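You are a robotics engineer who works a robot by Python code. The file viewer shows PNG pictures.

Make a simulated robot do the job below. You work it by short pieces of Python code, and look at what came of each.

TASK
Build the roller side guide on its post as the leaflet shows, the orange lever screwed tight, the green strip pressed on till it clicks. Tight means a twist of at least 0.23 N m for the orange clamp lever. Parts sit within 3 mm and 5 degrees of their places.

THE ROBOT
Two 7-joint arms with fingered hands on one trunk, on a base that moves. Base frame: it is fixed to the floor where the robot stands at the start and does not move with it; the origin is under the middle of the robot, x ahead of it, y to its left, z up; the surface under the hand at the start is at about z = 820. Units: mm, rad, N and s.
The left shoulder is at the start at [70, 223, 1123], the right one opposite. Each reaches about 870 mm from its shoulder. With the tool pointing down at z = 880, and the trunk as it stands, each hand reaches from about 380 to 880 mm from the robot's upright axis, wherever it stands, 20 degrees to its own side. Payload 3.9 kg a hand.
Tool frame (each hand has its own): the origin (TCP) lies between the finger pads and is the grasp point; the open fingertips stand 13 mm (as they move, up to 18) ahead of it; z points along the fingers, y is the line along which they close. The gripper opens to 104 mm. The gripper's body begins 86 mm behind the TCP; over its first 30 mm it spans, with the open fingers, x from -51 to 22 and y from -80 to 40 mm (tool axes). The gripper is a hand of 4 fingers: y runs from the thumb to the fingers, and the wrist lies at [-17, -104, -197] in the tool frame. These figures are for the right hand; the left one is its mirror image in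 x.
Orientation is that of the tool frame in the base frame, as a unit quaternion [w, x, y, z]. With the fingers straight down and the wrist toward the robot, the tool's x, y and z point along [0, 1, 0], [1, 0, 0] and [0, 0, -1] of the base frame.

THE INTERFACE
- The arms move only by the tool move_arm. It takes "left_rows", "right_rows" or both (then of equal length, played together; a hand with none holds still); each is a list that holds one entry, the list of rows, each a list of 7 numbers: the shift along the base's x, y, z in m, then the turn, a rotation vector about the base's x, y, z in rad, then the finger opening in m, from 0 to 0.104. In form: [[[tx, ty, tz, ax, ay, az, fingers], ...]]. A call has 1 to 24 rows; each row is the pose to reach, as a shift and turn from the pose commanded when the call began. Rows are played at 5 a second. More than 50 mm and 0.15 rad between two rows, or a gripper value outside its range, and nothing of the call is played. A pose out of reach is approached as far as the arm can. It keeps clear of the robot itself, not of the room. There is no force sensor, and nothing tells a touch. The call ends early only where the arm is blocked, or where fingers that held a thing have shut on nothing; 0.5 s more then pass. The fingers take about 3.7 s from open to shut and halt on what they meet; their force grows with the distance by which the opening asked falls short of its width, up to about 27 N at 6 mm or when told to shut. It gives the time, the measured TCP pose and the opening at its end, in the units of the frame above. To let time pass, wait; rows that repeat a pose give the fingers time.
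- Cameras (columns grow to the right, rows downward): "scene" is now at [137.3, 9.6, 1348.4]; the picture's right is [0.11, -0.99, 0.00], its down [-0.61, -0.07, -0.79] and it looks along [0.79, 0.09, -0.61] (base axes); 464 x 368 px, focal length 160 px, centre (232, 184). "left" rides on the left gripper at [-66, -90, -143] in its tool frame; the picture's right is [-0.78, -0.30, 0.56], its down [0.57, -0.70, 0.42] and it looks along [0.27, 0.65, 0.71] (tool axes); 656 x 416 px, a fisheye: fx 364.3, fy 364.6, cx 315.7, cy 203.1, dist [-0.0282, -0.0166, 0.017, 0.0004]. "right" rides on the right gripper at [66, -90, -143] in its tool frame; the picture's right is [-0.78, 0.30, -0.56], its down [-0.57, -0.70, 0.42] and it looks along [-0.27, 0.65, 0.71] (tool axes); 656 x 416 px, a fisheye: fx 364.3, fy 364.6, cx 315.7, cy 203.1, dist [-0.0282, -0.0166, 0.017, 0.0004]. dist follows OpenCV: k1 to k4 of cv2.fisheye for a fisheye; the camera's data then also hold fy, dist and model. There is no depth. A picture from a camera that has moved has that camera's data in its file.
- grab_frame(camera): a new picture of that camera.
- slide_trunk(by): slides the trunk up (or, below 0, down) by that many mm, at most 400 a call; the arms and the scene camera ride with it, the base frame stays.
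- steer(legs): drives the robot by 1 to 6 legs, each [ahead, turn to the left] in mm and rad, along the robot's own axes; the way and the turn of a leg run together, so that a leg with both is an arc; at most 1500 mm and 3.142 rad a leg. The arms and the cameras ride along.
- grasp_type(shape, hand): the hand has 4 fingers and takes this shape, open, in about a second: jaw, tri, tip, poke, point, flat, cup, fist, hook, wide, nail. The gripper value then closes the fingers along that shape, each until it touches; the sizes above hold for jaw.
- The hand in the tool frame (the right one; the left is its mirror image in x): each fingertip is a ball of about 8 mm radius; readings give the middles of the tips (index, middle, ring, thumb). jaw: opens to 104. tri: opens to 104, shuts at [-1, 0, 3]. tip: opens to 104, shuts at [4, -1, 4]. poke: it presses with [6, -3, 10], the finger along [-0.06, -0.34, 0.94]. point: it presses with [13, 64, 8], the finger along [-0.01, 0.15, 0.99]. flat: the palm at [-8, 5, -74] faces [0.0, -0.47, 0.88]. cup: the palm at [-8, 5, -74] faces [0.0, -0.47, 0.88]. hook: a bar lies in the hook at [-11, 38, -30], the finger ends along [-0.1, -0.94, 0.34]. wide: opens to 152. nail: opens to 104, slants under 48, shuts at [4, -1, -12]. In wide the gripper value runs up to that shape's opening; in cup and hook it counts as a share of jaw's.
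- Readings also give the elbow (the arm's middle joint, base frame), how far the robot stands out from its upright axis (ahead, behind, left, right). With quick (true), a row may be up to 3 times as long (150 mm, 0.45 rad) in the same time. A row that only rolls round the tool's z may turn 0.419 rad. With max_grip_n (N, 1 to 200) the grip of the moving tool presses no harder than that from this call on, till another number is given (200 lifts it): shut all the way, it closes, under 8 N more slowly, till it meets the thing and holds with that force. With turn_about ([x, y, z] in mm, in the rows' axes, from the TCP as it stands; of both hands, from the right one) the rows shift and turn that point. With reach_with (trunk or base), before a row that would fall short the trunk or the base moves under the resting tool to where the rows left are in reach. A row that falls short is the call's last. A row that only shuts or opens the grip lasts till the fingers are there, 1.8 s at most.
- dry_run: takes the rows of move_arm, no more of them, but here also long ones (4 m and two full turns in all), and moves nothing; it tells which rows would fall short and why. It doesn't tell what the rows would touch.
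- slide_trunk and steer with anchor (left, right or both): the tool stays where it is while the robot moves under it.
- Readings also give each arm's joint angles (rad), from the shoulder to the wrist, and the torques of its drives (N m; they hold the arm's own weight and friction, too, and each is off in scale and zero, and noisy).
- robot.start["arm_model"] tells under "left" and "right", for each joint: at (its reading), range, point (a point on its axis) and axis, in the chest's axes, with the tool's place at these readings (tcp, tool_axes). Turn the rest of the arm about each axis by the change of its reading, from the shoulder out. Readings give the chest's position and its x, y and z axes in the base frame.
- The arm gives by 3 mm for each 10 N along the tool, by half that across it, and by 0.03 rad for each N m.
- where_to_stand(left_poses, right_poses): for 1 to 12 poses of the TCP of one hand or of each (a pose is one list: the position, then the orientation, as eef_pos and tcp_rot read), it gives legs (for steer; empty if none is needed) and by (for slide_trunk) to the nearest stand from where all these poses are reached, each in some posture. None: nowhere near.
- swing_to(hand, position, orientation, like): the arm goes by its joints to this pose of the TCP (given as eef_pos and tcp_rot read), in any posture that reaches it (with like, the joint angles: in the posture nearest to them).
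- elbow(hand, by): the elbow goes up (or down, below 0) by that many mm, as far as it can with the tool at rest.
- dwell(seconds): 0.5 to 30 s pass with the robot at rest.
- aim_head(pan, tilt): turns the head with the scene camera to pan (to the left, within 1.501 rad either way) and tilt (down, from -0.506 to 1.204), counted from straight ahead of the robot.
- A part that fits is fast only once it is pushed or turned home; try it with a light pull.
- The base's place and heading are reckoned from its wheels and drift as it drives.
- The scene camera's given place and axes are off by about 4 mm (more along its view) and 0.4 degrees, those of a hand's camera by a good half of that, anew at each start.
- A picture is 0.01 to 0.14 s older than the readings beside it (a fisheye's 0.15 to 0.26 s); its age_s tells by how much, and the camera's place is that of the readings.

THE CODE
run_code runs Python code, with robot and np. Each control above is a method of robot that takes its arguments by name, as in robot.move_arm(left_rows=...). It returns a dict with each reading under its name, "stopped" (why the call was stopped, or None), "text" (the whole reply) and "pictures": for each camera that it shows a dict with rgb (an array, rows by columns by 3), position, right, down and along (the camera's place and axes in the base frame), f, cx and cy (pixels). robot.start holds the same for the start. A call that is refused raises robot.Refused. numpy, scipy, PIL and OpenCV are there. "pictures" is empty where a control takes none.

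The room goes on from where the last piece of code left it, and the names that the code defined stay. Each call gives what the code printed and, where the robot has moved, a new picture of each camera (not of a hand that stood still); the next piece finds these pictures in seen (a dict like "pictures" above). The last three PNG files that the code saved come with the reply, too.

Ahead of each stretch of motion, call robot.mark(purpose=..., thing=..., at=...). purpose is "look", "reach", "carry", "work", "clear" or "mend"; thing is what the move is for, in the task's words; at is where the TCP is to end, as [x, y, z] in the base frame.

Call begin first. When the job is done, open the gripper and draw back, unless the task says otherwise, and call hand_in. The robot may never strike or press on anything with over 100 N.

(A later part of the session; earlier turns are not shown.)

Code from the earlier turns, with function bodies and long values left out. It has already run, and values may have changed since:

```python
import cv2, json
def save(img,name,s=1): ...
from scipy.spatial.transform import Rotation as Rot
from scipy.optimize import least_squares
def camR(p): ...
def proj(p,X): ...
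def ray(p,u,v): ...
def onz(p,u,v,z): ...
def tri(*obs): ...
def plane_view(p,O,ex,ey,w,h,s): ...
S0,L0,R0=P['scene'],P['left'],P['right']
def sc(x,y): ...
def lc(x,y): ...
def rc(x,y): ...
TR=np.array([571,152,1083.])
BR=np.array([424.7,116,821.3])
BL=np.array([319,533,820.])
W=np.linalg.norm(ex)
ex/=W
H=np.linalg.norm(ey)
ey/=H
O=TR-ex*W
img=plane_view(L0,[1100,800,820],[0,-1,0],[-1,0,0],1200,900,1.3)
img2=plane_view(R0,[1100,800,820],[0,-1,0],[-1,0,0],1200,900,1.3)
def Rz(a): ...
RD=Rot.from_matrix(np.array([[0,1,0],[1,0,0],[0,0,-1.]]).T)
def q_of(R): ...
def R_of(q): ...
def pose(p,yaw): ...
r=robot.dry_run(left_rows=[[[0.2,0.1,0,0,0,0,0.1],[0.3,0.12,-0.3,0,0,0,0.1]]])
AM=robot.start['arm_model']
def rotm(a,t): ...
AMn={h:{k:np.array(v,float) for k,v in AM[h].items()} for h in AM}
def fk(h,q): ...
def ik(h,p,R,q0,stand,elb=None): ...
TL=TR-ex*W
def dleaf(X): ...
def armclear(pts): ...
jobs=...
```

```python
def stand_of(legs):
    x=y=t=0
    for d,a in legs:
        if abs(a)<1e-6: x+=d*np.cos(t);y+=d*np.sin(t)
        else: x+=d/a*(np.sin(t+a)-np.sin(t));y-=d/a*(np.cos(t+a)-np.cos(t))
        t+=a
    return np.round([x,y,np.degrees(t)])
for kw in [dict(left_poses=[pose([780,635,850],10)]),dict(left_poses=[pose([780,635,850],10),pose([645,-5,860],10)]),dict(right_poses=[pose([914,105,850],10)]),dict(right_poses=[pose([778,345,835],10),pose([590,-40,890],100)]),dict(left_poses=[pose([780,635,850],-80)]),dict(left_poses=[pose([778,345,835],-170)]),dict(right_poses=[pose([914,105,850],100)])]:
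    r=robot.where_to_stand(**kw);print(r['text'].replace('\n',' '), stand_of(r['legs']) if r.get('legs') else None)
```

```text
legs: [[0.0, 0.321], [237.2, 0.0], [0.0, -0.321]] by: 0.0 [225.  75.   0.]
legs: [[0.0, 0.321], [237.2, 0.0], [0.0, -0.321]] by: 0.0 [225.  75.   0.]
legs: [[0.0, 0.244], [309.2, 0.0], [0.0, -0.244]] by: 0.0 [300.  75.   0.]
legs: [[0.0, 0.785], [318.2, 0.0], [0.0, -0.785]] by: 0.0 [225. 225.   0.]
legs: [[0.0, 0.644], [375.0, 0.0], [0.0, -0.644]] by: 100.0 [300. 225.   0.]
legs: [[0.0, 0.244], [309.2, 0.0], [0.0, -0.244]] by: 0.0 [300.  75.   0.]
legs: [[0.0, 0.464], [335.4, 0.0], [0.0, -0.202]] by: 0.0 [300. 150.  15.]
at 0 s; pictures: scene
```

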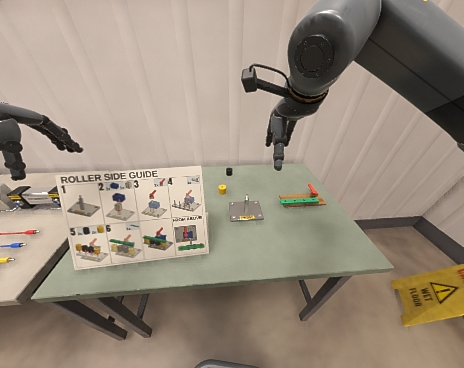

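```python
def vcam(p,X,half,n=800,up=(0,0,1)):
    # virtual upright pinhole camera aimed at X, covering +-half mm
    X=np.asarray(X,float);a=X-p['position'];d=np.linalg.norm(a);a/=d
    r=np.cross(a,up);r/=np.linalg.norm(r);dn=np.cross(a,r);f=n/2*d/half
    u,v=np.meshgrid(np.arange(n),np.arange(n))
    D=a+((u-n/2)/f)[...,None]*r+((v-n/2)/f)[...,None]*dn
    uv=proj(p,p['position']+D*100).astype(np.float32)
    return dict(rgb=cv2.remap(p['rgb'],uv[...,0],uv[...,1],cv2.INTER_CUBIC),position=p['position'],right=r,down=dn,along=a,f=f,cx=n/2,cy=n/2,src=p)
save(np.hstack([vcam(R0,[780,350,835],110)['rgb'],vcam(L0,[780,350,835],110)['rgb']]),'a.png')
save(np.hstack([vcam(R0,[645,-5,860],80)['rgb'],vcam(L0,[645,-5,860],80)['rgb']]),'b.png')
```

```text
at 0 s; pictures: a.png, b.png
```

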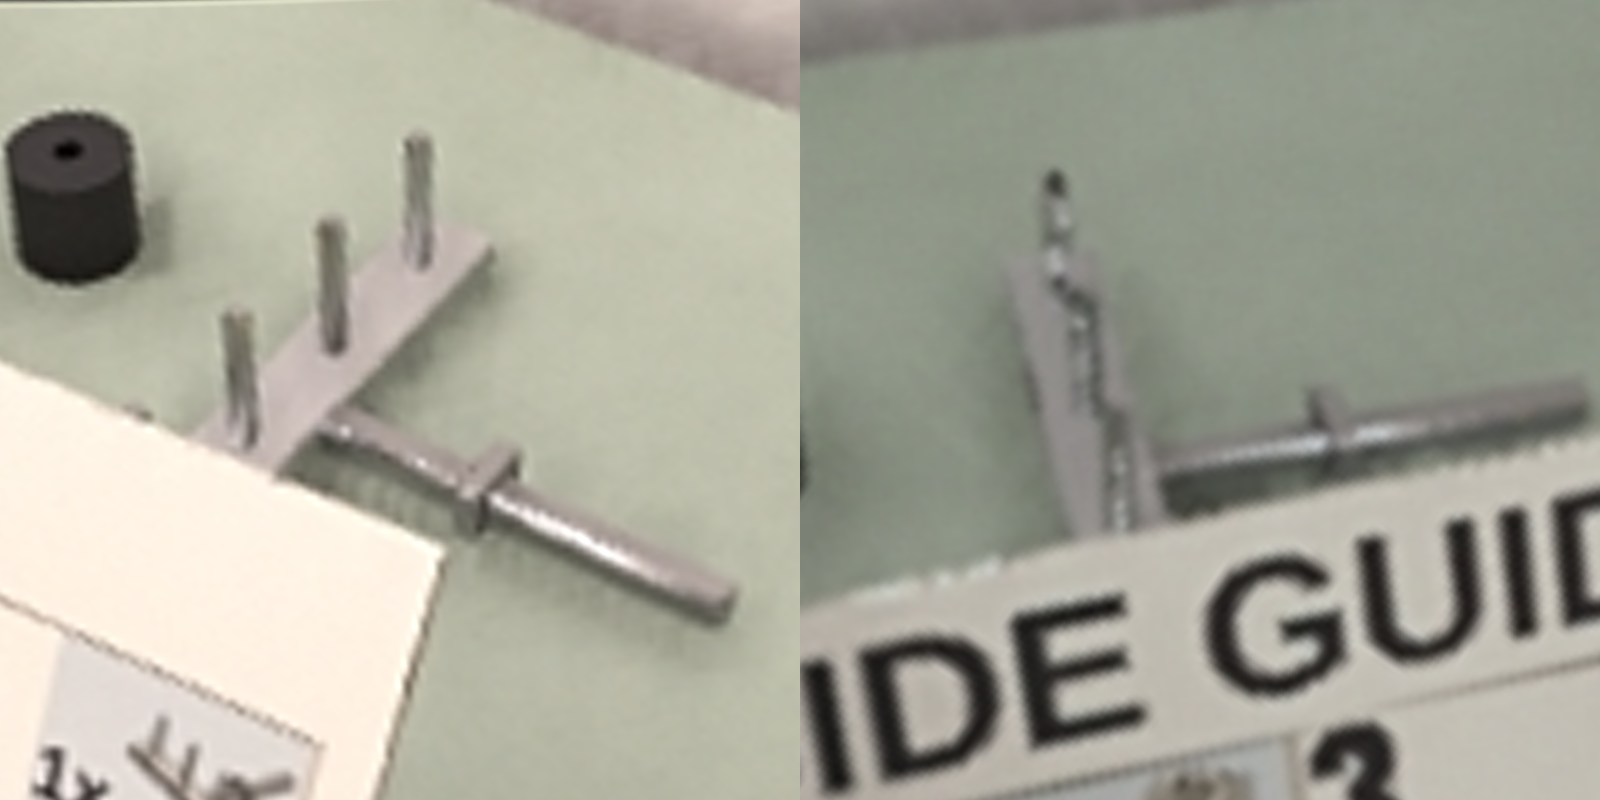

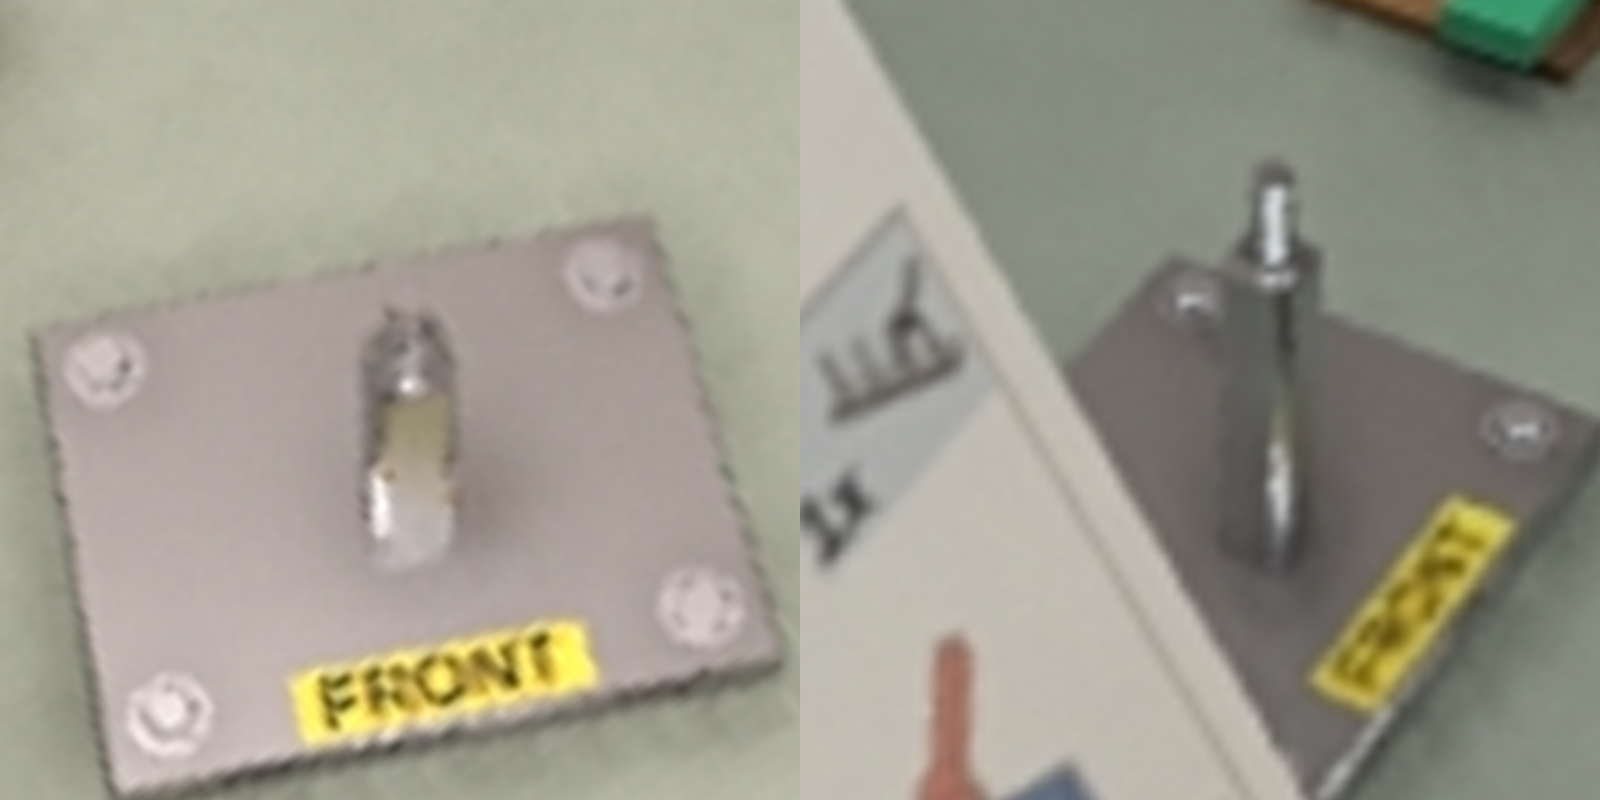

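```python
def links(h,q,stand):
    t,Rt,pts,axs=fk(h,q);Rs=Rz(stand[3]).as_matrix()
    fe=pts[4]+axs[4]*((pts[5]-pts[4])@axs[4])
    cam=t+Rt@np.array([-66 if h=='left' else 66,-90,-143.])
    return {k:Rs@v+stand[:3] for k,v in dict(sh=pts[1],el=pts[3],f0=pts[4],f1=fe,wr=pts[5],cam=cam,palm=t+Rt@[0,-25,-95.],tcp=t).items()}
def clear(h,q,stand):
    l=links(h,q,stand);s=np.linspace(0,1,15)[:,None]
    seg=lambda a,b:dleaf(l[a]+(l[b]-l[a])*s)
    return np.round([min(seg('sh','el'),seg('el','f0')),seg('f0','f1'),min(seg('f1','wr'),seg('wr','palm')),dleaf(l['cam'])])
im=cv2.resize(S0['rgb'],None,fx=3,fy=3,interpolation=cv2.INTER_CUBIC)
l=links('right',AMn['right']['at'],np.array([1.1,0,1123.4,0]))
for k in ['el','f0','f1','wr','cam','palm']:
    uv=proj(S0,l[k]);d=(l[k]-S0['position'])@S0['along']
    cv2.circle(im,tuple(int(a*3) for a in uv),int(3*160.5*(45 if k!='cam' else 20)/d),(255,0,0),1)
save(im,'a.png')
qn=np.array([1.1,0.9,-1.5,1.4,1.0,-0.7,1.0])
jobs=[('left','spacer',[780,635,848],-20),('left','blue',[695,545,840],-59),('left','black2',[774,479,848],-40),('left','post',[645,-5,858],10),('left','post',[645,-5,890],10),('left','pin',[555,-50,920],0),('left','T',[778,345,835],10),('left','T',[778,380,835],-80),
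('right','T',[778,345,835],10),('right','Tin',[500,-55,890],100),('right','Tin',[590,-40,890],100),('right','lever',[754,-315,860],10),('right','post',[645,-5,940],10),('right','black1',[914,105,848],10),('right','strip',[550,-45,930],10),('right','strip',[705,-240,840],10)]
for stand in ([150,120,1273,5],[140,170,1273,5],[140,170,1323,5]):
    stand=np.array(stand,float);print(stand)
    for h,n,p,y in jobs:
        q,e,pts=ik(h,p,Rz(y)*RD,qn,stand,elb=stand[2]-20)
        print(h,n,y,'err %.1f'%e,q.round(2),'elbow',pts[3].round(),'reach %.0f'%np.linalg.norm(pts[5]-pts[1]),clear(h,q,stand))
```

```text
[ 150.  120. 1273.    5.]
left spacer -20 err 0.1 [ 1.18  0.92 -1.85  0.62  2.81 -0.62 -1.1 ] elbow [ 434.  535. 1230.] reach 627 [125. 126. 254. 228.]
left blue -59 err 0.0 [ 1.11  1.16 -1.64  1.13  2.6  -0.78 -1.51] elbow [ 386.  582. 1252.] reach 583 [124. 114. 209. 160.]
left black2 -40 err 0.0 [ 1.2   1.03 -1.69  1.18  2.34 -0.47 -0.89] elbow [ 421.  553. 1252.] reach 582 [126. 123. 221. 194.]
left post 10 err 0.0 [ 1.57  0.06 -2.    1.53  0.85 -1.17  2.26] elbow [ 502.  281. 1253.] reach 530 [104.  74. 121. 230.]
left post 10 err 0.0 [ 1.54  0.13 -1.89  1.6   0.82 -1.27  2.19] elbow [ 506.  301. 1253.] reach 516 [110.  81. 133. 231.]
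left pin 0 err 0.0 [ 1.55  0.08 -1.81  1.79  0.76 -1.41  2.18] elbow [ 503.  286. 1253.] reach 475 [131. 129. 190. 270.]
left T 10 err 0.0 [ 1.33  0.84 -2.04  1.53  0.51 -0.65  1.89] elbow [ 458.  510. 1253.] reach 520 [ 95.  64. 130. 185.]
left T -80 err 0.2 [ 1.3   0.57 -1.88  0.6   2.81 -1.01 -1.69] elbow [ 486.  443. 1221.] reach 628 [126. 136. 285. 223.]
right T 10 err 0.3 [ 1.58 -0.28 -2.52  0.7   1.58 -0.54  1.66] elbow [ 477.   90. 1220.] reach 634 [ 82.  25. 125. 193.]
right Tin 100 err 0.0 [ 0.25  1.55 -0.8   2.37  1.73 -0.77 -1.04] elbow [ 316. -376. 1253.] reach 351 [452. 280. 215. 303.]
right Tin 100 err 0.0 [ 0.78  1.4  -1.2   2.08  1.91 -0.8  -1.11] elbow [ 393. -347. 1253.] reach 421 [446. 257. 217. 282.]
right lever 10 err 0.0 [ 0.63  1.48 -1.28  1.58  1.15 -0.27  0.51] elbow [ 362. -362. 1253.] reach 526 [447. 452. 452. 425.]
right post 10 err 0.0 [ 0.89  1.37 -1.48  2.34  0.34 -1.01  1.54] elbow [ 407. -339. 1253.] reach 328 [436. 207. 171. 108.]
right black1 10 err 0.1 [ 1.52  0.2  -2.52  0.81  1.63 -0.24  1.28] elbow [ 540.  -32. 1241.] reach 628 [187. 166. 219. 260.]
right strip 10 err 15.7 [ 1.56  1.52 -2.52  2.46 -0.18 -0.81  2.08] elbow [ 398. -338. 1347.] reach 268 [446. 295. 194. 170.]
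right strip 10 err 0.0 [ 0.56  1.52 -1.37  1.77  0.33 -0.28  1.32] elbow [ 347. -367. 1253.] reach 465 [448. 407. 407. 340.]
[ 140.  170. 1273.    5.]
left spacer -20 err 0.0 [ 1.23  0.98 -1.85  0.9   2.6  -0.45 -0.86] elbow [ 420.  594. 1250.] reach 609 [141. 140. 252. 229.]
left blue -59 err 0.0 [ 1.11  1.15 -1.61  1.27  2.47 -0.68 -1.34] elbow [ 379.  630. 1252.] reach 567 [135. 118. 203. 160.]
left black2 -40 err 0.0 [ 1.23  0.98 -1.72  1.27  2.15 -0.39 -0.65] elbow [ 422.  591. 1252.] reach 575 [126. 122. 208. 194.]
left post 10 err 0.0 [ 1.63 -0.13 -2.03  1.3   1.01 -1.1   2.21] elbow [ 474.  277. 1253.] reach 570 [115.  85. 123. 230.]
left post 10 err 0.0 [ 1.59 -0.05 -1.9   1.38  0.94 -1.22  2.14] elbow [ 483.  298. 1253.] reach 557 [118.  90. 136. 231.]
left pin 0 err 0.0 [ 1.59 -0.08 -1.79  1.58  0.84 -1.36  2.14] elbow [ 480.  290. 1253.] reach 520 [141. 139. 190. 270.]
left T 10 err 0.0 [ 1.38  0.71 -2.07  1.48  0.58 -0.69  1.94] elbow [ 469.  524. 1253.] reach 531 [100.  71. 130. 185.]
left T -80 err 0.2 [ 1.33  0.49 -1.89  0.6   2.81 -0.96 -1.62] elbow [ 484.  469. 1222.] reach 628 [127. 138. 281. 223.]
right T 10 err 0.0 [ 1.63 -0.07 -2.43  0.98  1.23 -0.51  1.89] elbow [ 502.   99. 1252.] reach 612 [ 97.  41. 125. 193.]
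right Tin 100 err 0.0 [-0.01  1.55 -0.5   2.27  1.87 -0.88 -1.23] elbow [ 279. -332. 1253.] reach 374 [438. 273. 215. 303.]
right Tin 100 err 0.0 [ 0.66  1.45 -1.06  2.    2.01 -0.89 -1.27] elbow [ 363. -307. 1253.] reach 439 [429. 253. 217. 282.]
right lever 10 err 0.0 [ 0.7   1.45 -1.29  1.41  1.67 -0.3  -0.02] elbow [ 364. -306. 1253.] reach 559 [429. 446. 446. 425.]
right post 10 err 0.0 [ 0.65  1.47 -1.24  2.32  0.39 -0.9   1.39] elbow [ 356. -310. 1253.] reach 335 [429. 200. 171. 108.]
right black1 10 err 0.0 [ 1.51  0.29 -2.52  0.83  1.67 -0.19  1.18] elbow [ 534.   -7. 1245.] reach 626 [174. 155. 218. 260.]
right strip 10 err 4.6 [ 1.54  1.74 -2.52  2.46 -0.17 -0.69  1.9 ] elbow [ 328. -312. 1351.] reach 268 [429. 289. 192. 171.]
right strip 10 err 0.0 [ 0.52  1.52 -1.31  1.68  0.61 -0.2   1.03] elbow [ 333. -319. 1253.] reach 494 [431. 391. 391. 340.]
[ 140.  170. 1323.    5.]
left spacer -20 err 0.4 [ 1.13  0.78 -1.84  0.56  2.81 -0.53 -1.08] elbow [ 436.  557. 1250.] reach 630 [140. 141. 254. 228.]
left blue -59 err 0.1 [ 1.16  0.98 -1.84  1.02  2.81 -0.67 -1.61] elbow [ 413.  597. 1283.] reach 591 [153. 140. 209. 160.]
left black2 -40 err 0.1 [ 1.3   0.77 -1.98  0.97  2.81 -0.39 -1.15] elbow [ 455.  544. 1288.] reach 598 [165. 159. 233. 194.]
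left post 10 err 0.0 [ 1.73 -0.35 -2.33  1.15  1.25 -0.86  2.32] elbow [ 445.  226. 1302.] reach 593 [163. 107. 118. 230.]
left post 10 err 0.0 [ 1.66 -0.19 -2.12  1.25  1.07 -1.03  2.25] elbow [ 467.  262. 1303.] reach 578 [159. 108. 131. 231.]
left pin 0 err 0.0 [ 1.64 -0.17 -1.95  1.48  0.89 -1.21  2.24] elbow [ 468.  265. 1303.] reach 540 [177. 161. 190. 270.]
left T 10 err 0.0 [ 1.47  0.5  -2.41  1.31  0.53 -0.5   2.3 ] elbow [ 489.  470. 1302.] reach 558 [139.  87. 136. 185.]
left T -80 err 4.3 [ 1.05  0.29 -0.86  0.33  1.76 -1.12 -1.6 ] elbow [ 466.  434. 1204.] reach 643 [ 93.  97. 273. 218.]
right T 10 err 0.4 [ 1.44 -0.18 -2.52  0.71  1.32 -0.47  1.78] elbow [ 480.  108. 1242.] reach 633 [ 93.  32. 124. 193.]
right Tin 100 err 0.0 [ 0.34  1.54 -0.98  2.18  1.88 -0.72 -1.31] elbow [ 314. -324. 1303.] reach 397 [458. 271. 215. 303.]
right Tin 100 err 0.0 [ 0.85  1.38 -1.38  1.89  2.09 -0.75 -1.39] elbow [ 392. -292. 1303.] reach 462 [437. 252. 217. 282.]
right lever 10 err 0.0 [ 0.97  1.32 -1.71  1.21  2.25 -0.18 -0.45] elbow [ 410. -280. 1300.] reach 580 [450. 450. 453. 425.]
right post 10 err 0.0 [ 0.83  1.41 -1.57  2.2   0.21 -0.8   1.58] elbow [ 381. -298. 1303.] reach 358 [432. 210. 171. 108.]
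right black1 10 err 2.8 [ 1.24  0.18 -2.18  0.43  1.73 -0.32  0.76] elbow [ 508.    7. 1214.] reach 643 [150. 135. 213. 257.]
right strip 10 err 0.0 [ 0.16  1.58 -1.12  2.38 -0.06 -0.78  1.59] elbow [ 288. -331. 1303.] reach 295 [460. 275. 191. 171.]
right strip 10 err 0.2 [ 0.58  1.39 -1.47  1.42 -0.07 -0.03  1.71] elbow [ 352. -307. 1272.] reach 520 [455. 431. 416. 340.]
at 0 s; pictures: a.png
```

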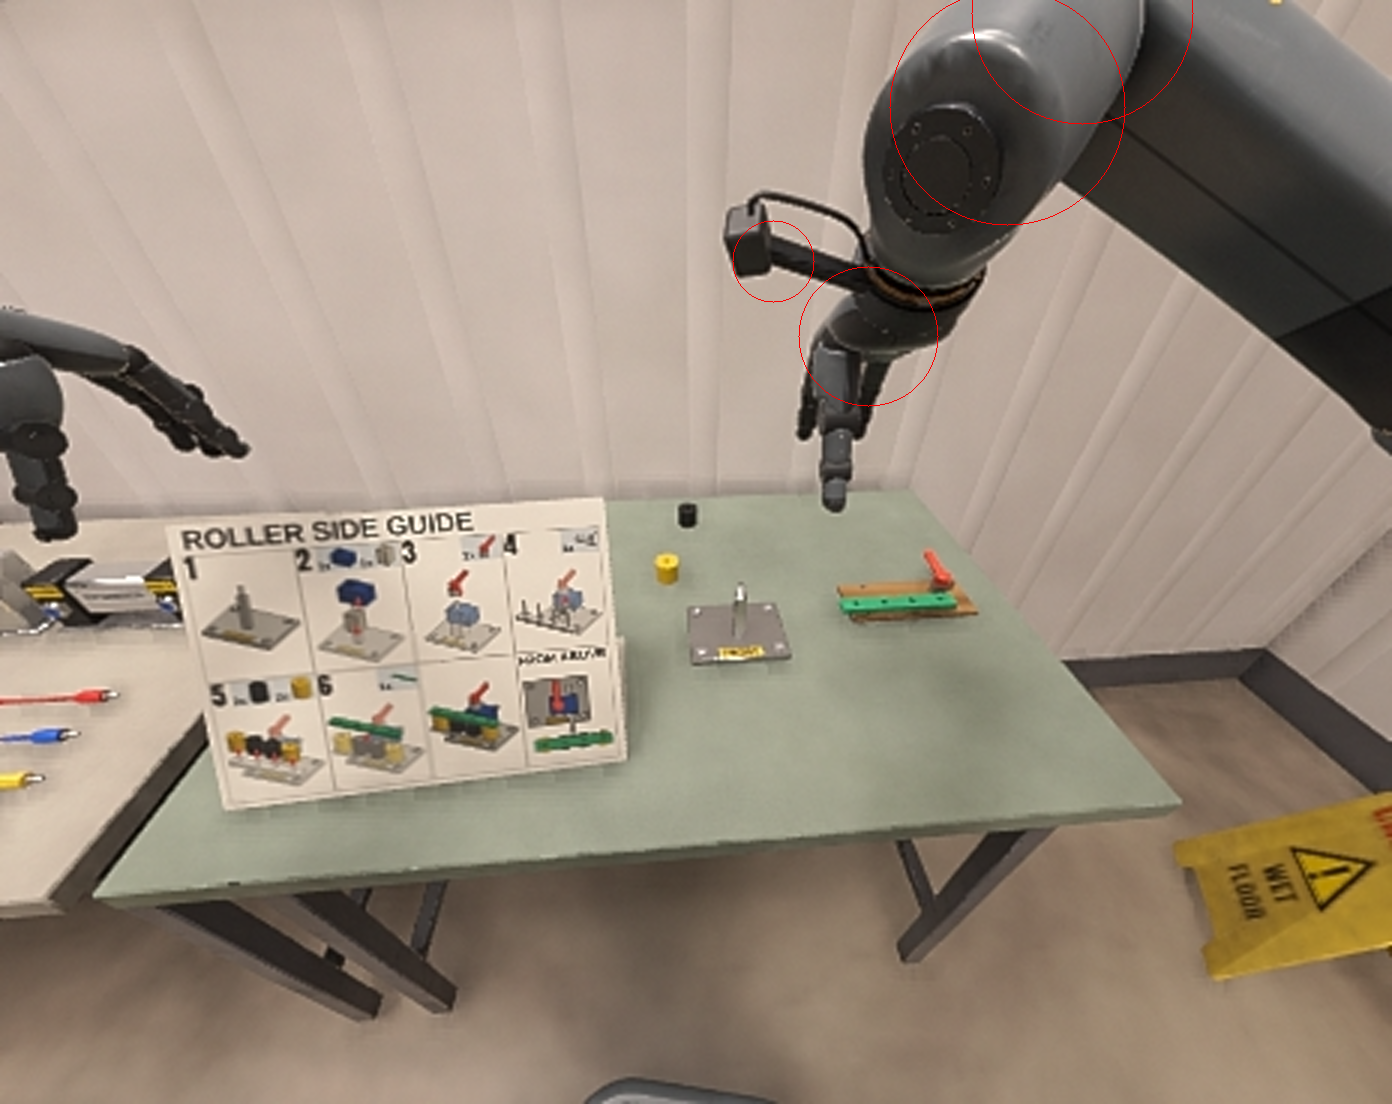

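```python
qf=np.array([1.1,0.9,-1.5,1.4,-2.0,0.7,-2.0])
stand=np.array([145,160,1303,5.])
for h,n,p,y in jobs:
    q,e,pts=ik(h,p,Rz(y)*RD,qf,stand,elb=stand[2]-20)
    print(h,n,y,'err %.1f'%e,q.round(2),'elbow',pts[3].round(),'reach %.0f'%np.linalg.norm(pts[5]-pts[1]),clear(h,q,stand))
robot.mark(purpose="reach",thing="spacer behind the leaflet",at=[407,432,1356])
r=robot.slide_trunk(by=180)
r=robot.aim_head(pan=-0.05,tilt=0.98)
print(r['text'])
ST=r
def snap(c):
    r=robot.grab_frame(camera=c);p=dict(r['pictures'][c]);return p,r
S1,_=snap('scene');L1,_=snap('left');R1,rr=snap('right')
print(rr.keys())
save(L1['rgb'],'a.png',2.5);save(R1['rgb'],'b.png',2.5);save(S1['rgb'],'c.png',3)
```

```text
left spacer -20 err 0.2 [ 1.27  0.73 -2.37  0.52 -2.81 -0.6  -1.3 ] elbow [ 456.  535. 1252.] reach 623 [152. 156. 254. 228.]
left blue -59 err 0.1 [ 1.41  0.86 -2.39  0.94 -2.81 -0.76 -1.92] elbow [ 451.  554. 1301.] reach 584 [175. 164. 209. 160.]
left black2 -40 err 0.1 [ 1.47  0.69 -2.37  0.91 -2.81 -0.48 -1.51] elbow [ 478.  509. 1300.] reach 588 [186. 180. 233. 194.]
left post 10 err 0.0 [ 1.67 -0.24 -2.06  0.89 -1.86  0.96 -1.27] elbow [ 464.  238. 1282.] reach 574 [153. 112. 152. 230.]
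left post 10 err 0.0 [ 1.61 -0.12 -1.83  1.01 -2.07  1.11 -1.32] elbow [ 480.  268. 1283.] reach 559 [155. 118. 155. 231.]
left pin 0 err 0.0 [ 1.59 -0.12 -1.67  1.26 -2.23  1.28 -1.3 ] elbow [ 479.  266. 1283.] reach 521 [170. 157. 190. 270.]
left T 10 err 0.0 [ 1.41  0.61 -2.    1.14 -2.16  0.57 -1.64] elbow [ 486.  485. 1283.] reach 541 [158. 146. 154. 185.]
left T -80 err 2.7 [ 1.27  0.26 -2.47  0.21 -2.81 -1.1  -1.8 ] elbow [ 483.  412. 1206.] reach 634 [115. 130. 282. 220.]
right T 10 err 0.6 [ 1.44 -0.2  -2.52  0.33 -1.12  0.52 -2.14] elbow [ 482.  101. 1220.] reach 626 [102.  86. 151. 193.]
right Tin 100 err 43.0 [ 1.64  1.26 -2.52  1.95 -2.81 -0.41 -2.6 ] elbow [ 455. -250. 1381.] reach 394 [432. 282. 205. 290.]
right Tin 100 err 26.3 [ 1.71  1.04 -2.52  1.67 -2.81 -0.61 -2.39] elbow [ 495. -198. 1386.] reach 458 [397. 280. 218. 282.]
right lever 10 err 0.1 [ 1.37  1.21 -2.34  1.08 -2.81 -0.27 -1.33] elbow [ 460. -255. 1326.] reach 565 [437. 473. 496. 426.]
right post 10 err 0.0 [ 0.76  1.4  -1.12  2.08 -2.42  0.86 -2.04] elbow [ 387. -308. 1283.] reach 343 [436. 230. 171. 108.]
right black1 10 err 7.0 [ 1.18  0.3  -1.65  0.28 -1.42  0.44 -2.95] elbow [ 518.  -34. 1199.] reach 627 [208. 208. 250. 253.]
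right strip 10 err 0.0 [ 0.04  1.55 -0.54  2.35 -2.55  0.83 -2.05] elbow [ 289. -341. 1284.] reach 279 [453. 273. 191. 171.]
right strip 10 err 13.2 [ 0.88  1.46 -1.69  1.39 -1.58  0.07 -2.95] elbow [ 381. -312. 1295.] reach 489 [444. 467. 403. 326.]
time_s: 4.0
left_eef_pos: [407.2, 433.5, 1355.5]
left_tcp_rot: [-0.001, 0.707, 0.707, 0.0]
left_finger_gap: 103.6
left_shape: jaw
left_fingertips: [[-12.2, 58.8, 2.7], [10.9, 60.0, 3.9], [35.3, 59.7, 0.3], [0.0, -60.6, 1.0]]
left_joint angles: [-0.016, 1.41, 0.894, 2.14, 1.587, -1.829, 0.454]
left_joint torques: [7.05, 12.16, 7.26, -0.99, -0.92, 0.85, 0.11]
left_elbow: [87.4, 511.8, 1281.2]
right_eef_pos: [501.2, -63.3, 1354.3]
right_tcp_rot: [0.0, 0.707, 0.707, 0.001]
right_finger_gap: 103.5
right_shape: jaw
right_fingertips: [[12.3, 58.8, 2.8], [-11.5, 60.3, 3.7], [-35.1, 60.0, -0.3], [-0.3, -59.9, 0.7]]
right_joint angles: [1.613, 1.051, -0.785, 1.782, -1.794, 1.782, -2.133]
right_joint torques: [14.98, 3.52, 7.12, -2.48, -0.07, -0.52, -0.06]
right_elbow: [316.0, -382.5, 1406.7]
trunk travel left (down, up): [-756.0, 184.0]
robot x, y, heading: [-2.0, -1.9, -0.002]
stands out: [579.0, 235.0, 580.0, 457.0]
chest position: [-0.3, -0.9, 1303.2]
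chest axes: [[1.0, 0.0, -0.0002], [0.0, 1.0, -0.0001], [0.0002, 0.0001, 1.0]]
head pan, tilt: [-0.051, 0.979]
dict_keys(['stopped', 'text', 'taken', 'pictures'])
at 4 s; pictures: scene, right, left, a.png, b.png, c.png
```

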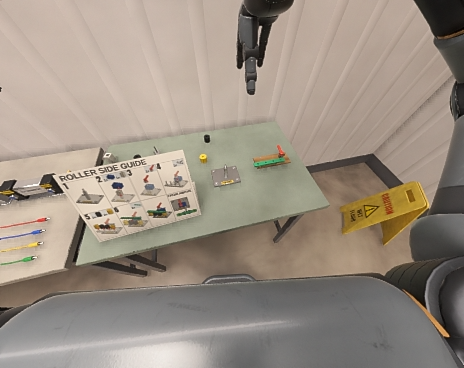

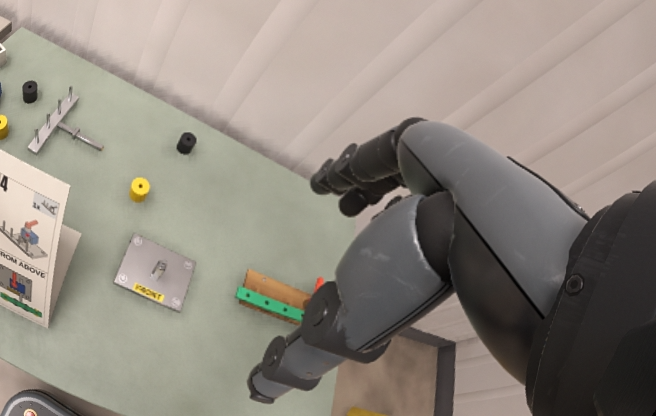

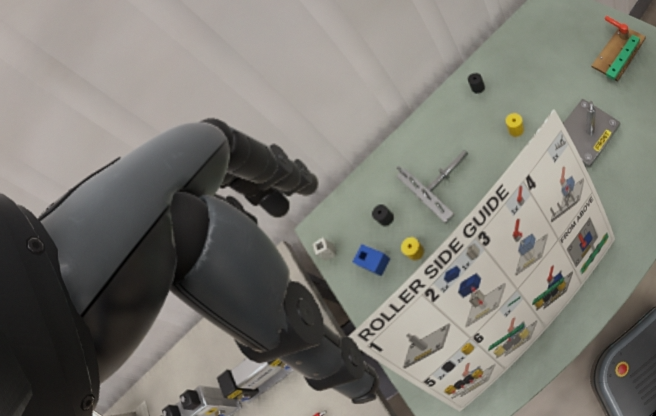

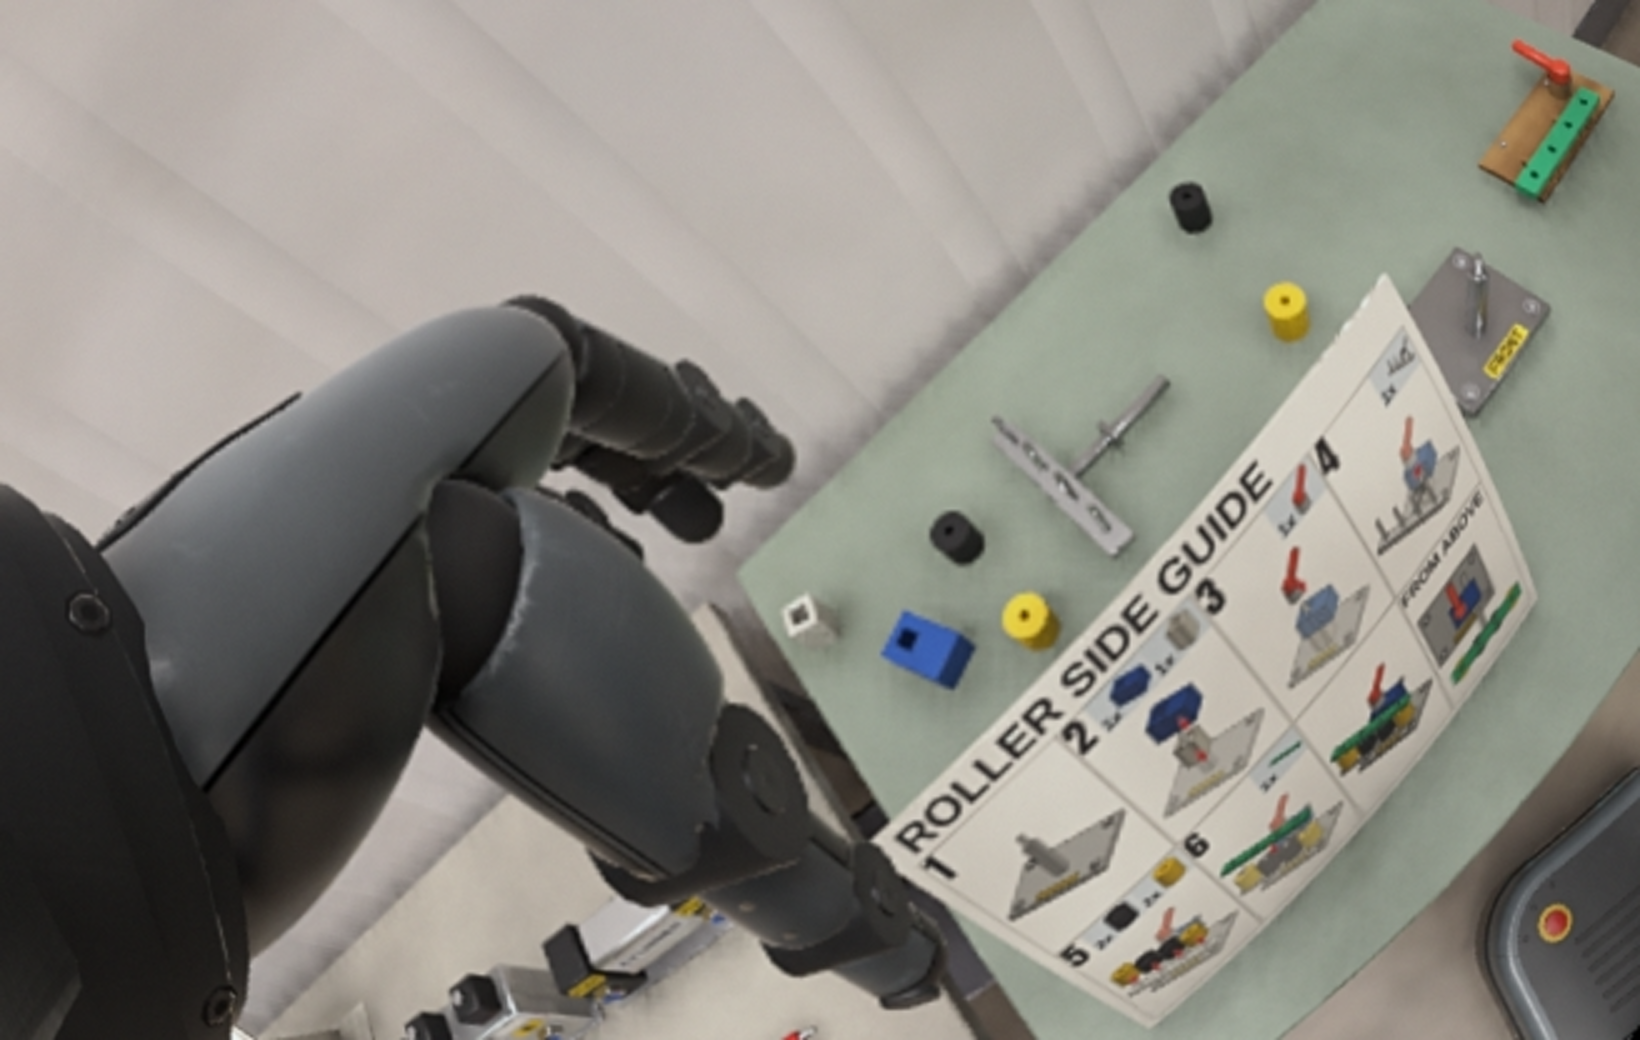

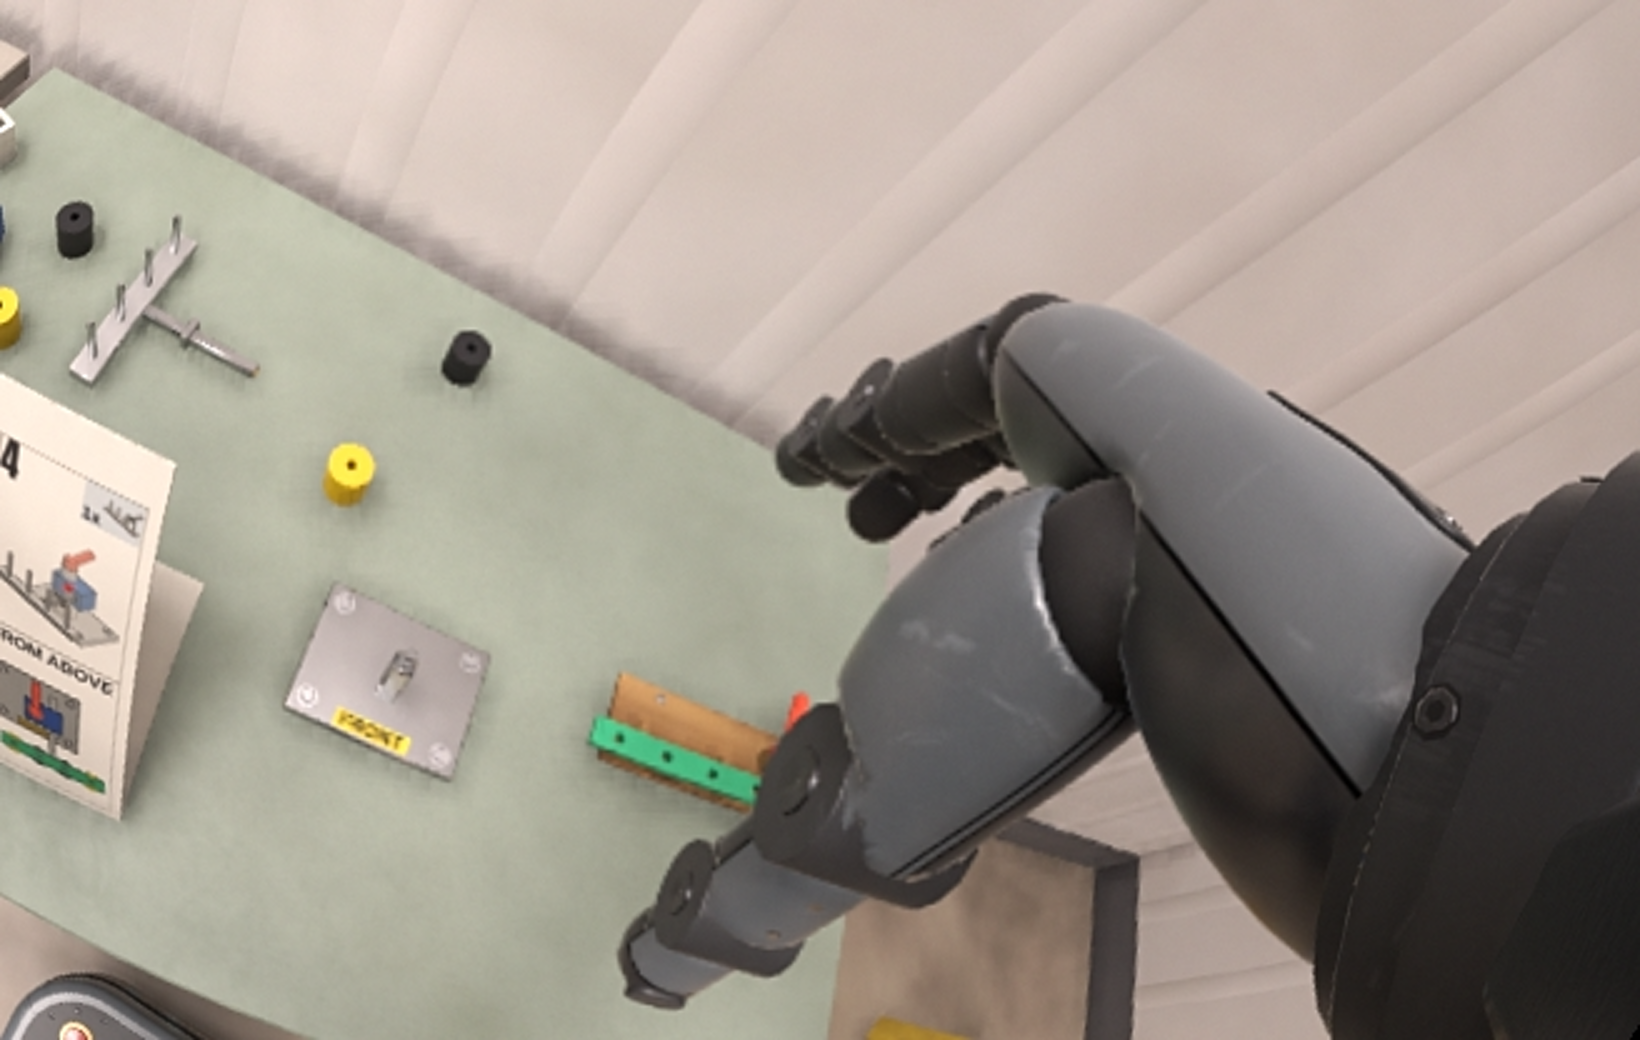

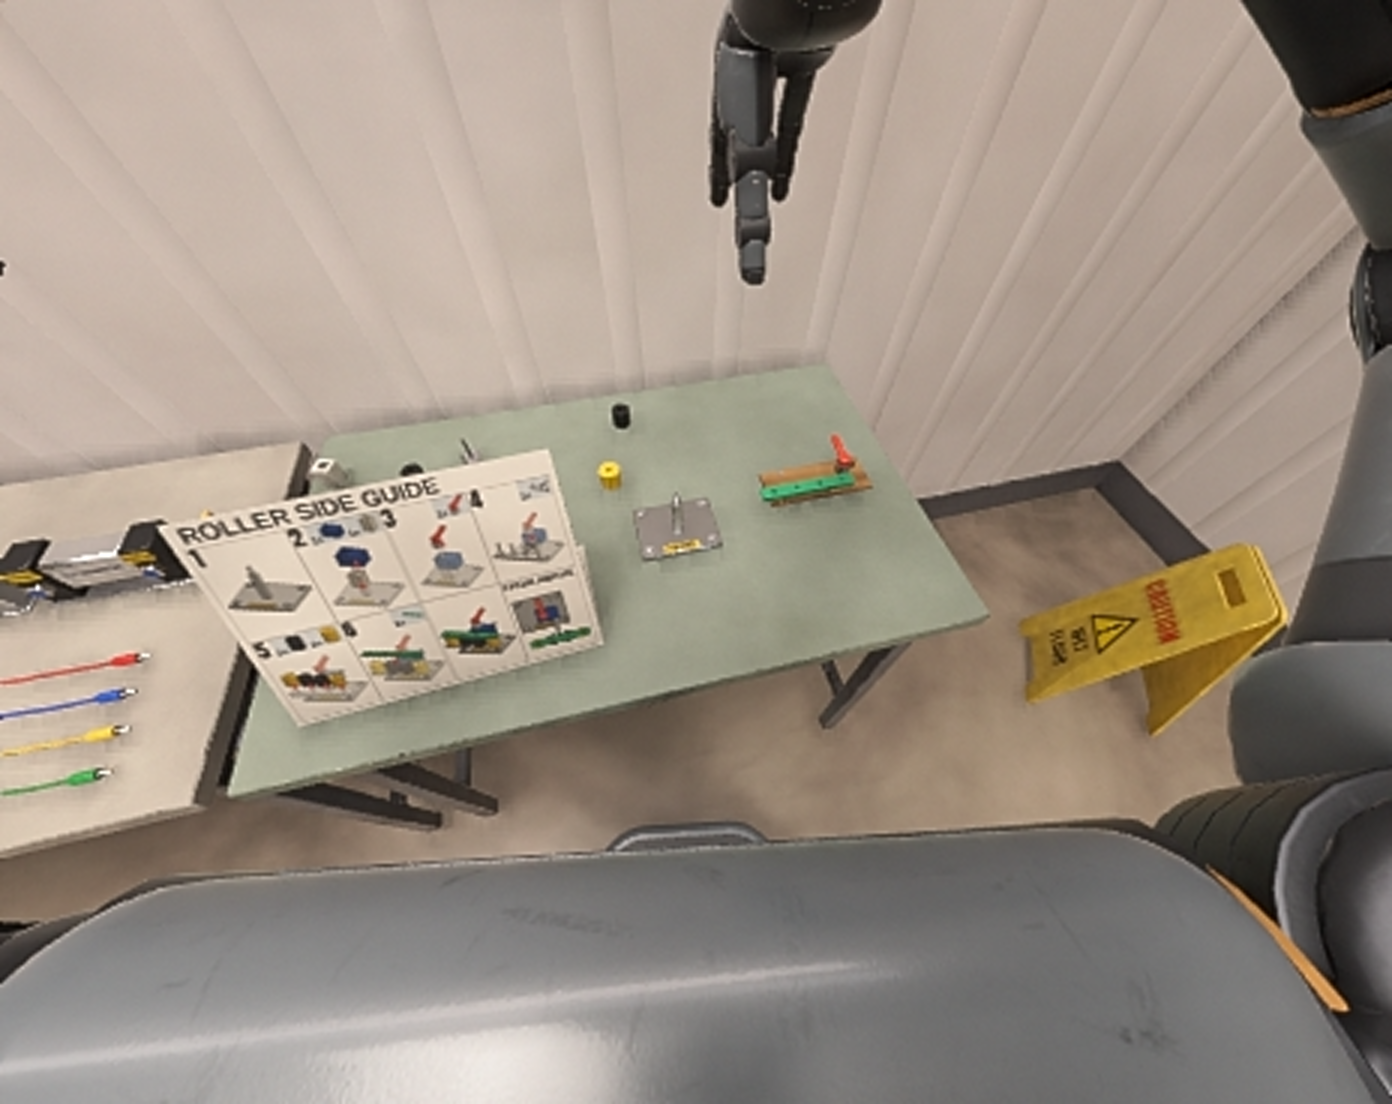

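```python
def px(p,x,y,s): return (p,(x+.5)/s-.5,(y+.5)/s-.5)
print(S1['position'])
print('estop',tri(px(L1,1555,922,2.5),px(R1,77,1038,2.5),lc(1590,920)))
print(onz(L1,655,415,200),onz(L1,655,370,200))
for n,x,y,z in [('spacer',799,613,865),('blue',907,638,850),('y2',1024,615,858),('b2',950,530,858),('y1',1285,300,858),('b1',1187,195,858),('lever',1560,70,870),('TL',873,840,1083),('TR',1385,274,1083)]:
    print(n,onz(*px(L1,x,y,2.5),z))
save(plane_view(L1,[850,700,858],[0,-1,0],[-1,0,0],500,250,3),'a.png')
robot.mark(purpose="look",thing="room to the left of the robot",at=[407,432,1356])
r=robot.aim_head(pan=1.4,tilt=0.6)
save(r['pictures']['scene']['rgb'],'b.png',2)
```

```text
[ 121.9   -3.4 1503.4]
estop (array([149.461, 121.769, 265.575]), [array([-0.8, -0.7]), array([-0.3,  1.4]), array([-0.2, -0.3])])
[-80.39   78.906 200.   ] [ 52.191   8.557 200.   ]
spacer [779.63  631.618 865.   ]
blue [703.645 553.898 850.   ]
y2 [655.334 455.86  858.   ]
b2 [764.662 475.079 858.   ]
y1 [750.34  116.476 858.   ]
b1 [916.154 102.036 858.   ]
lever [ 747.588 -307.26   870.   ]
TL [ 471.934  548.224 1083.   ]
TR [ 570.128  147.566 1083.   ]
Traceback (most recent call last):
  File "code10", line 11, in <module>
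    save(r['pictures']['scene']['rgb'],'b.png',2)
         ~~~~~~~~~~~~~^^^^^^^^^
KeyError: 'scene'
at 6 s; pictures: scene, a.png
```

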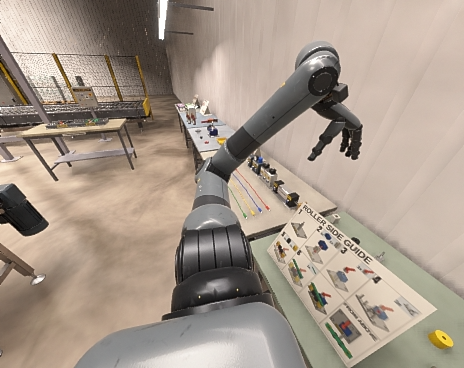

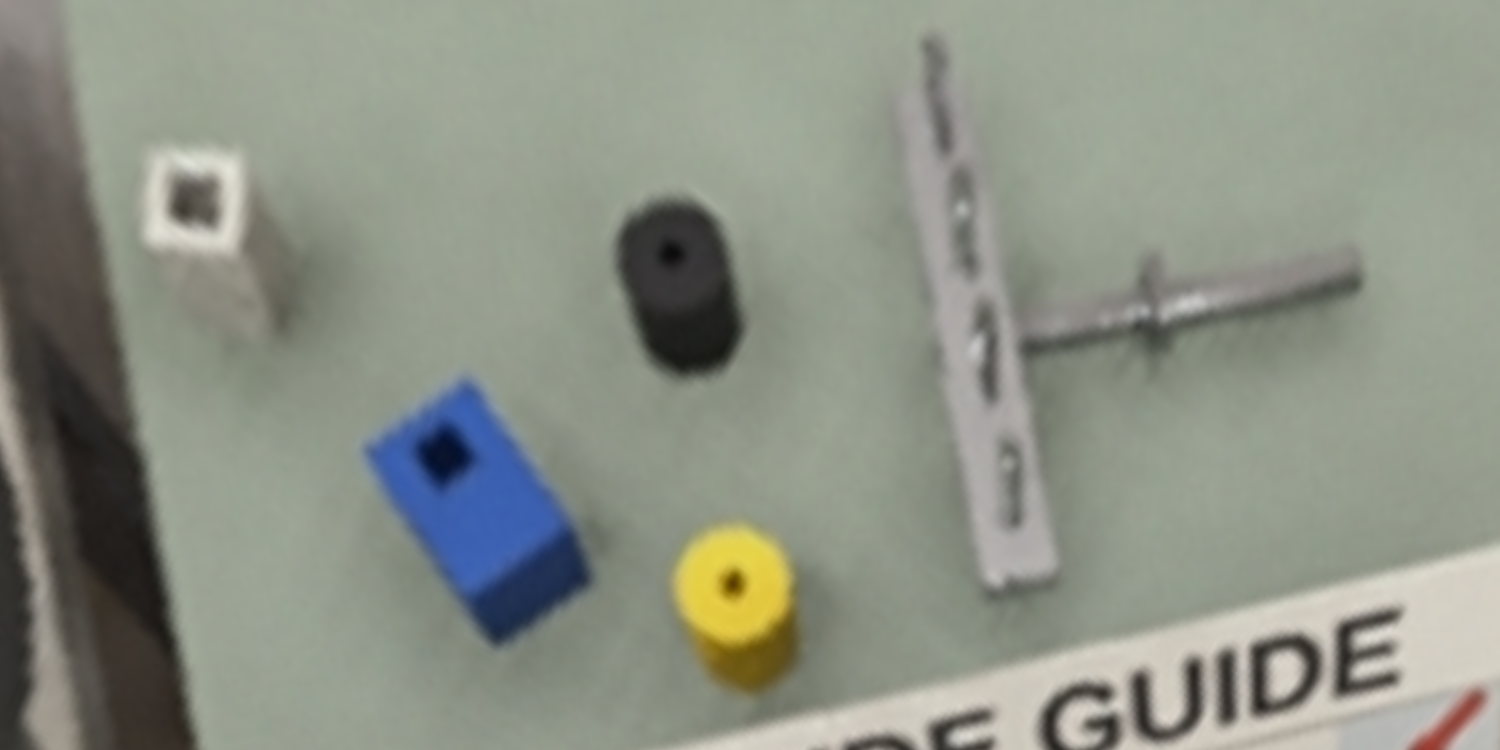

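```python
S=seen['scene']
save(S['rgb'][120:340,0:200],'a.png',5)
print(onz(S,38,281,0),onz(S,8,281,0))
for z in (800,900,1000,1100,1200): print(z,onz(S,47,222,z),onz(S,14,185,z))
```

```text
[-1535.722  1070.852     0.   ] [-1801.56   1116.421     0.   ]
800 [-919.366  934.751  800.   ] [-1480.898  1427.472   800.   ]
900 [-785.257  819.478  900.   ] [-1270.317  1245.098   900.   ]
1000 [-651.147  704.205 1000.   ] [-1059.736  1062.724  1000.   ]
1100 [-517.038  588.932 1100.   ] [-849.154  880.35  1100.   ]
1200 [-382.928  473.658 1200.   ] [-638.573  697.976 1200.   ]
at 6 s; pictures: a.png
```

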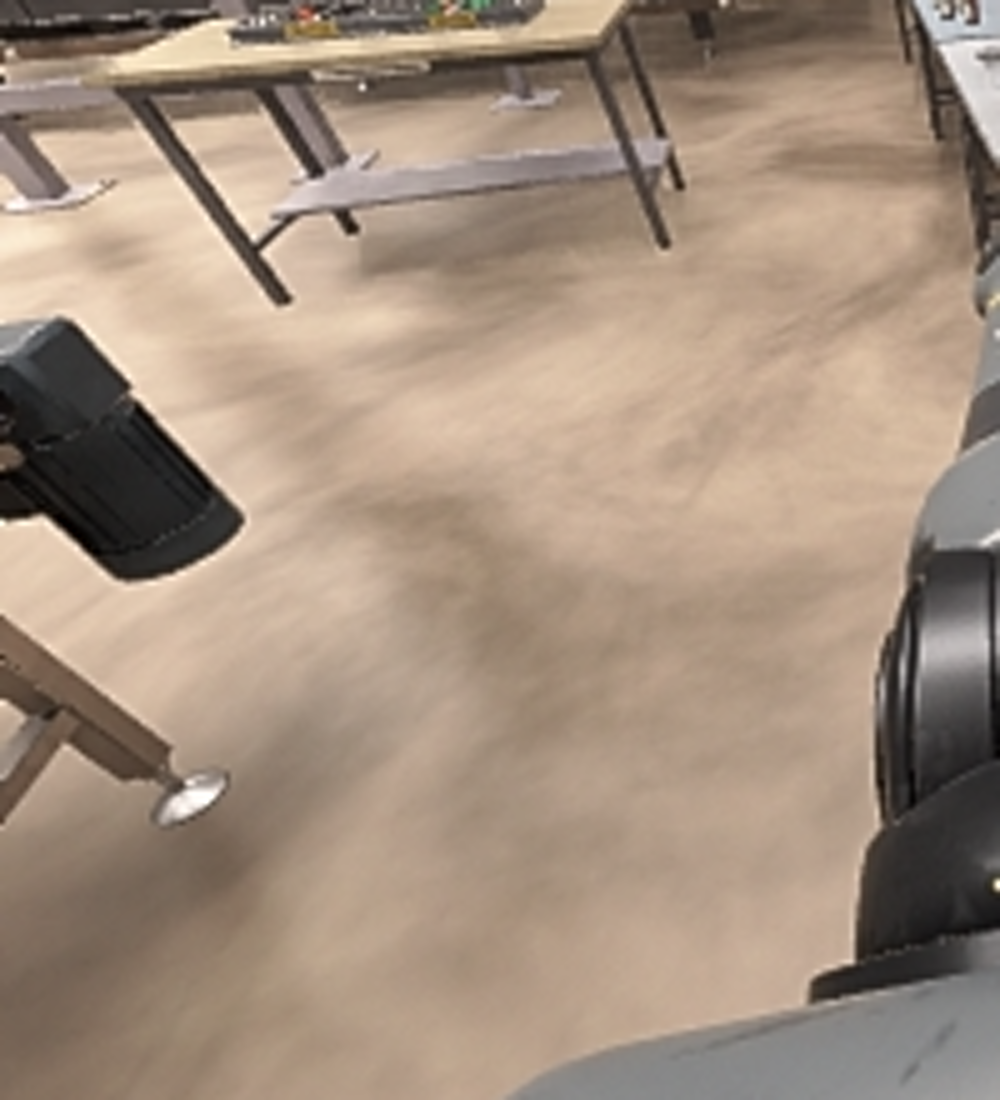

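```python
robot.mark(purpose="reach",thing="spacer behind the leaflet",at=[579,595,1356])
robot.aim_head(pan=-0.1,tilt=0.9)
a=float(np.arctan2(162,172))
ST=robot.steer(legs=[[0,a],[236,0],[0,-a]])
print(ST['text'])
def snap(c):
    p=dict(robot.grab_frame(camera=c)['pictures'][c]);p['cam']=c;p['st']={k:v for k,v in ST.items() if k not in('pictures','text')};return p
S2,L2,R2=snap('scene'),snap('left'),snap('right')
save(L2['rgb'],'a.png',2.5);save(R2['rgb'],'b.png',2.5);save(S2['rgb'],'c.png',3)
```

```text
time_s: 14.2
left_eef_pos: [575.9, 593.6, 1356.4]
left_tcp_rot: [-0.001, 0.707, 0.707, 0.0]
left_finger_gap: 103.6
left_shape: jaw
left_fingertips: [[-12.2, 58.8, 2.7], [10.9, 60.0, 3.9], [35.3, 59.7, 0.3], [0.0, -60.6, 1.0]]
left_joint angles: [-0.014, 1.412, 0.892, 2.14, 1.588, -1.829, 0.456]
left_joint torques: [6.71, 11.88, 7.23, -1.06, -0.89, 0.79, 0.1]
left_elbow: [255.8, 673.2, 1281.0]
right_eef_pos: [669.8, 97.6, 1353.3]
right_tcp_rot: [0.0, 0.707, 0.707, 0.001]
right_finger_gap: 103.5
right_shape: jaw
right_fingertips: [[12.3, 58.8, 2.8], [-11.5, 60.3, 3.7], [-35.1, 60.0, -0.3], [-0.3, -59.9, 0.7]]
right_joint angles: [1.613, 1.051, -0.785, 1.78, -1.794, 1.782, -2.135]
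right_joint torques: [14.71, 3.59, 7.32, -2.48, -0.01, -0.59, -0.08]
right_elbow: [484.3, -220.0, 1406.1]
trunk travel left (down, up): [-757.0, 183.0]
robot x, y, heading: [168.4, 165.4, -0.001]
stands out: [579.0, 235.0, 579.0, 457.0]
chest position: [169.0, 160.9, 1304.2]
chest axes: [[1.0, -0.0001, -0.0003], [0.0001, 1.0, 0.0004], [0.0003, -0.0004, 1.0]]
head pan, tilt: [-0.101, 0.901]
at 14 s; pictures: scene, right, left, a.png, b.png, c.png
```

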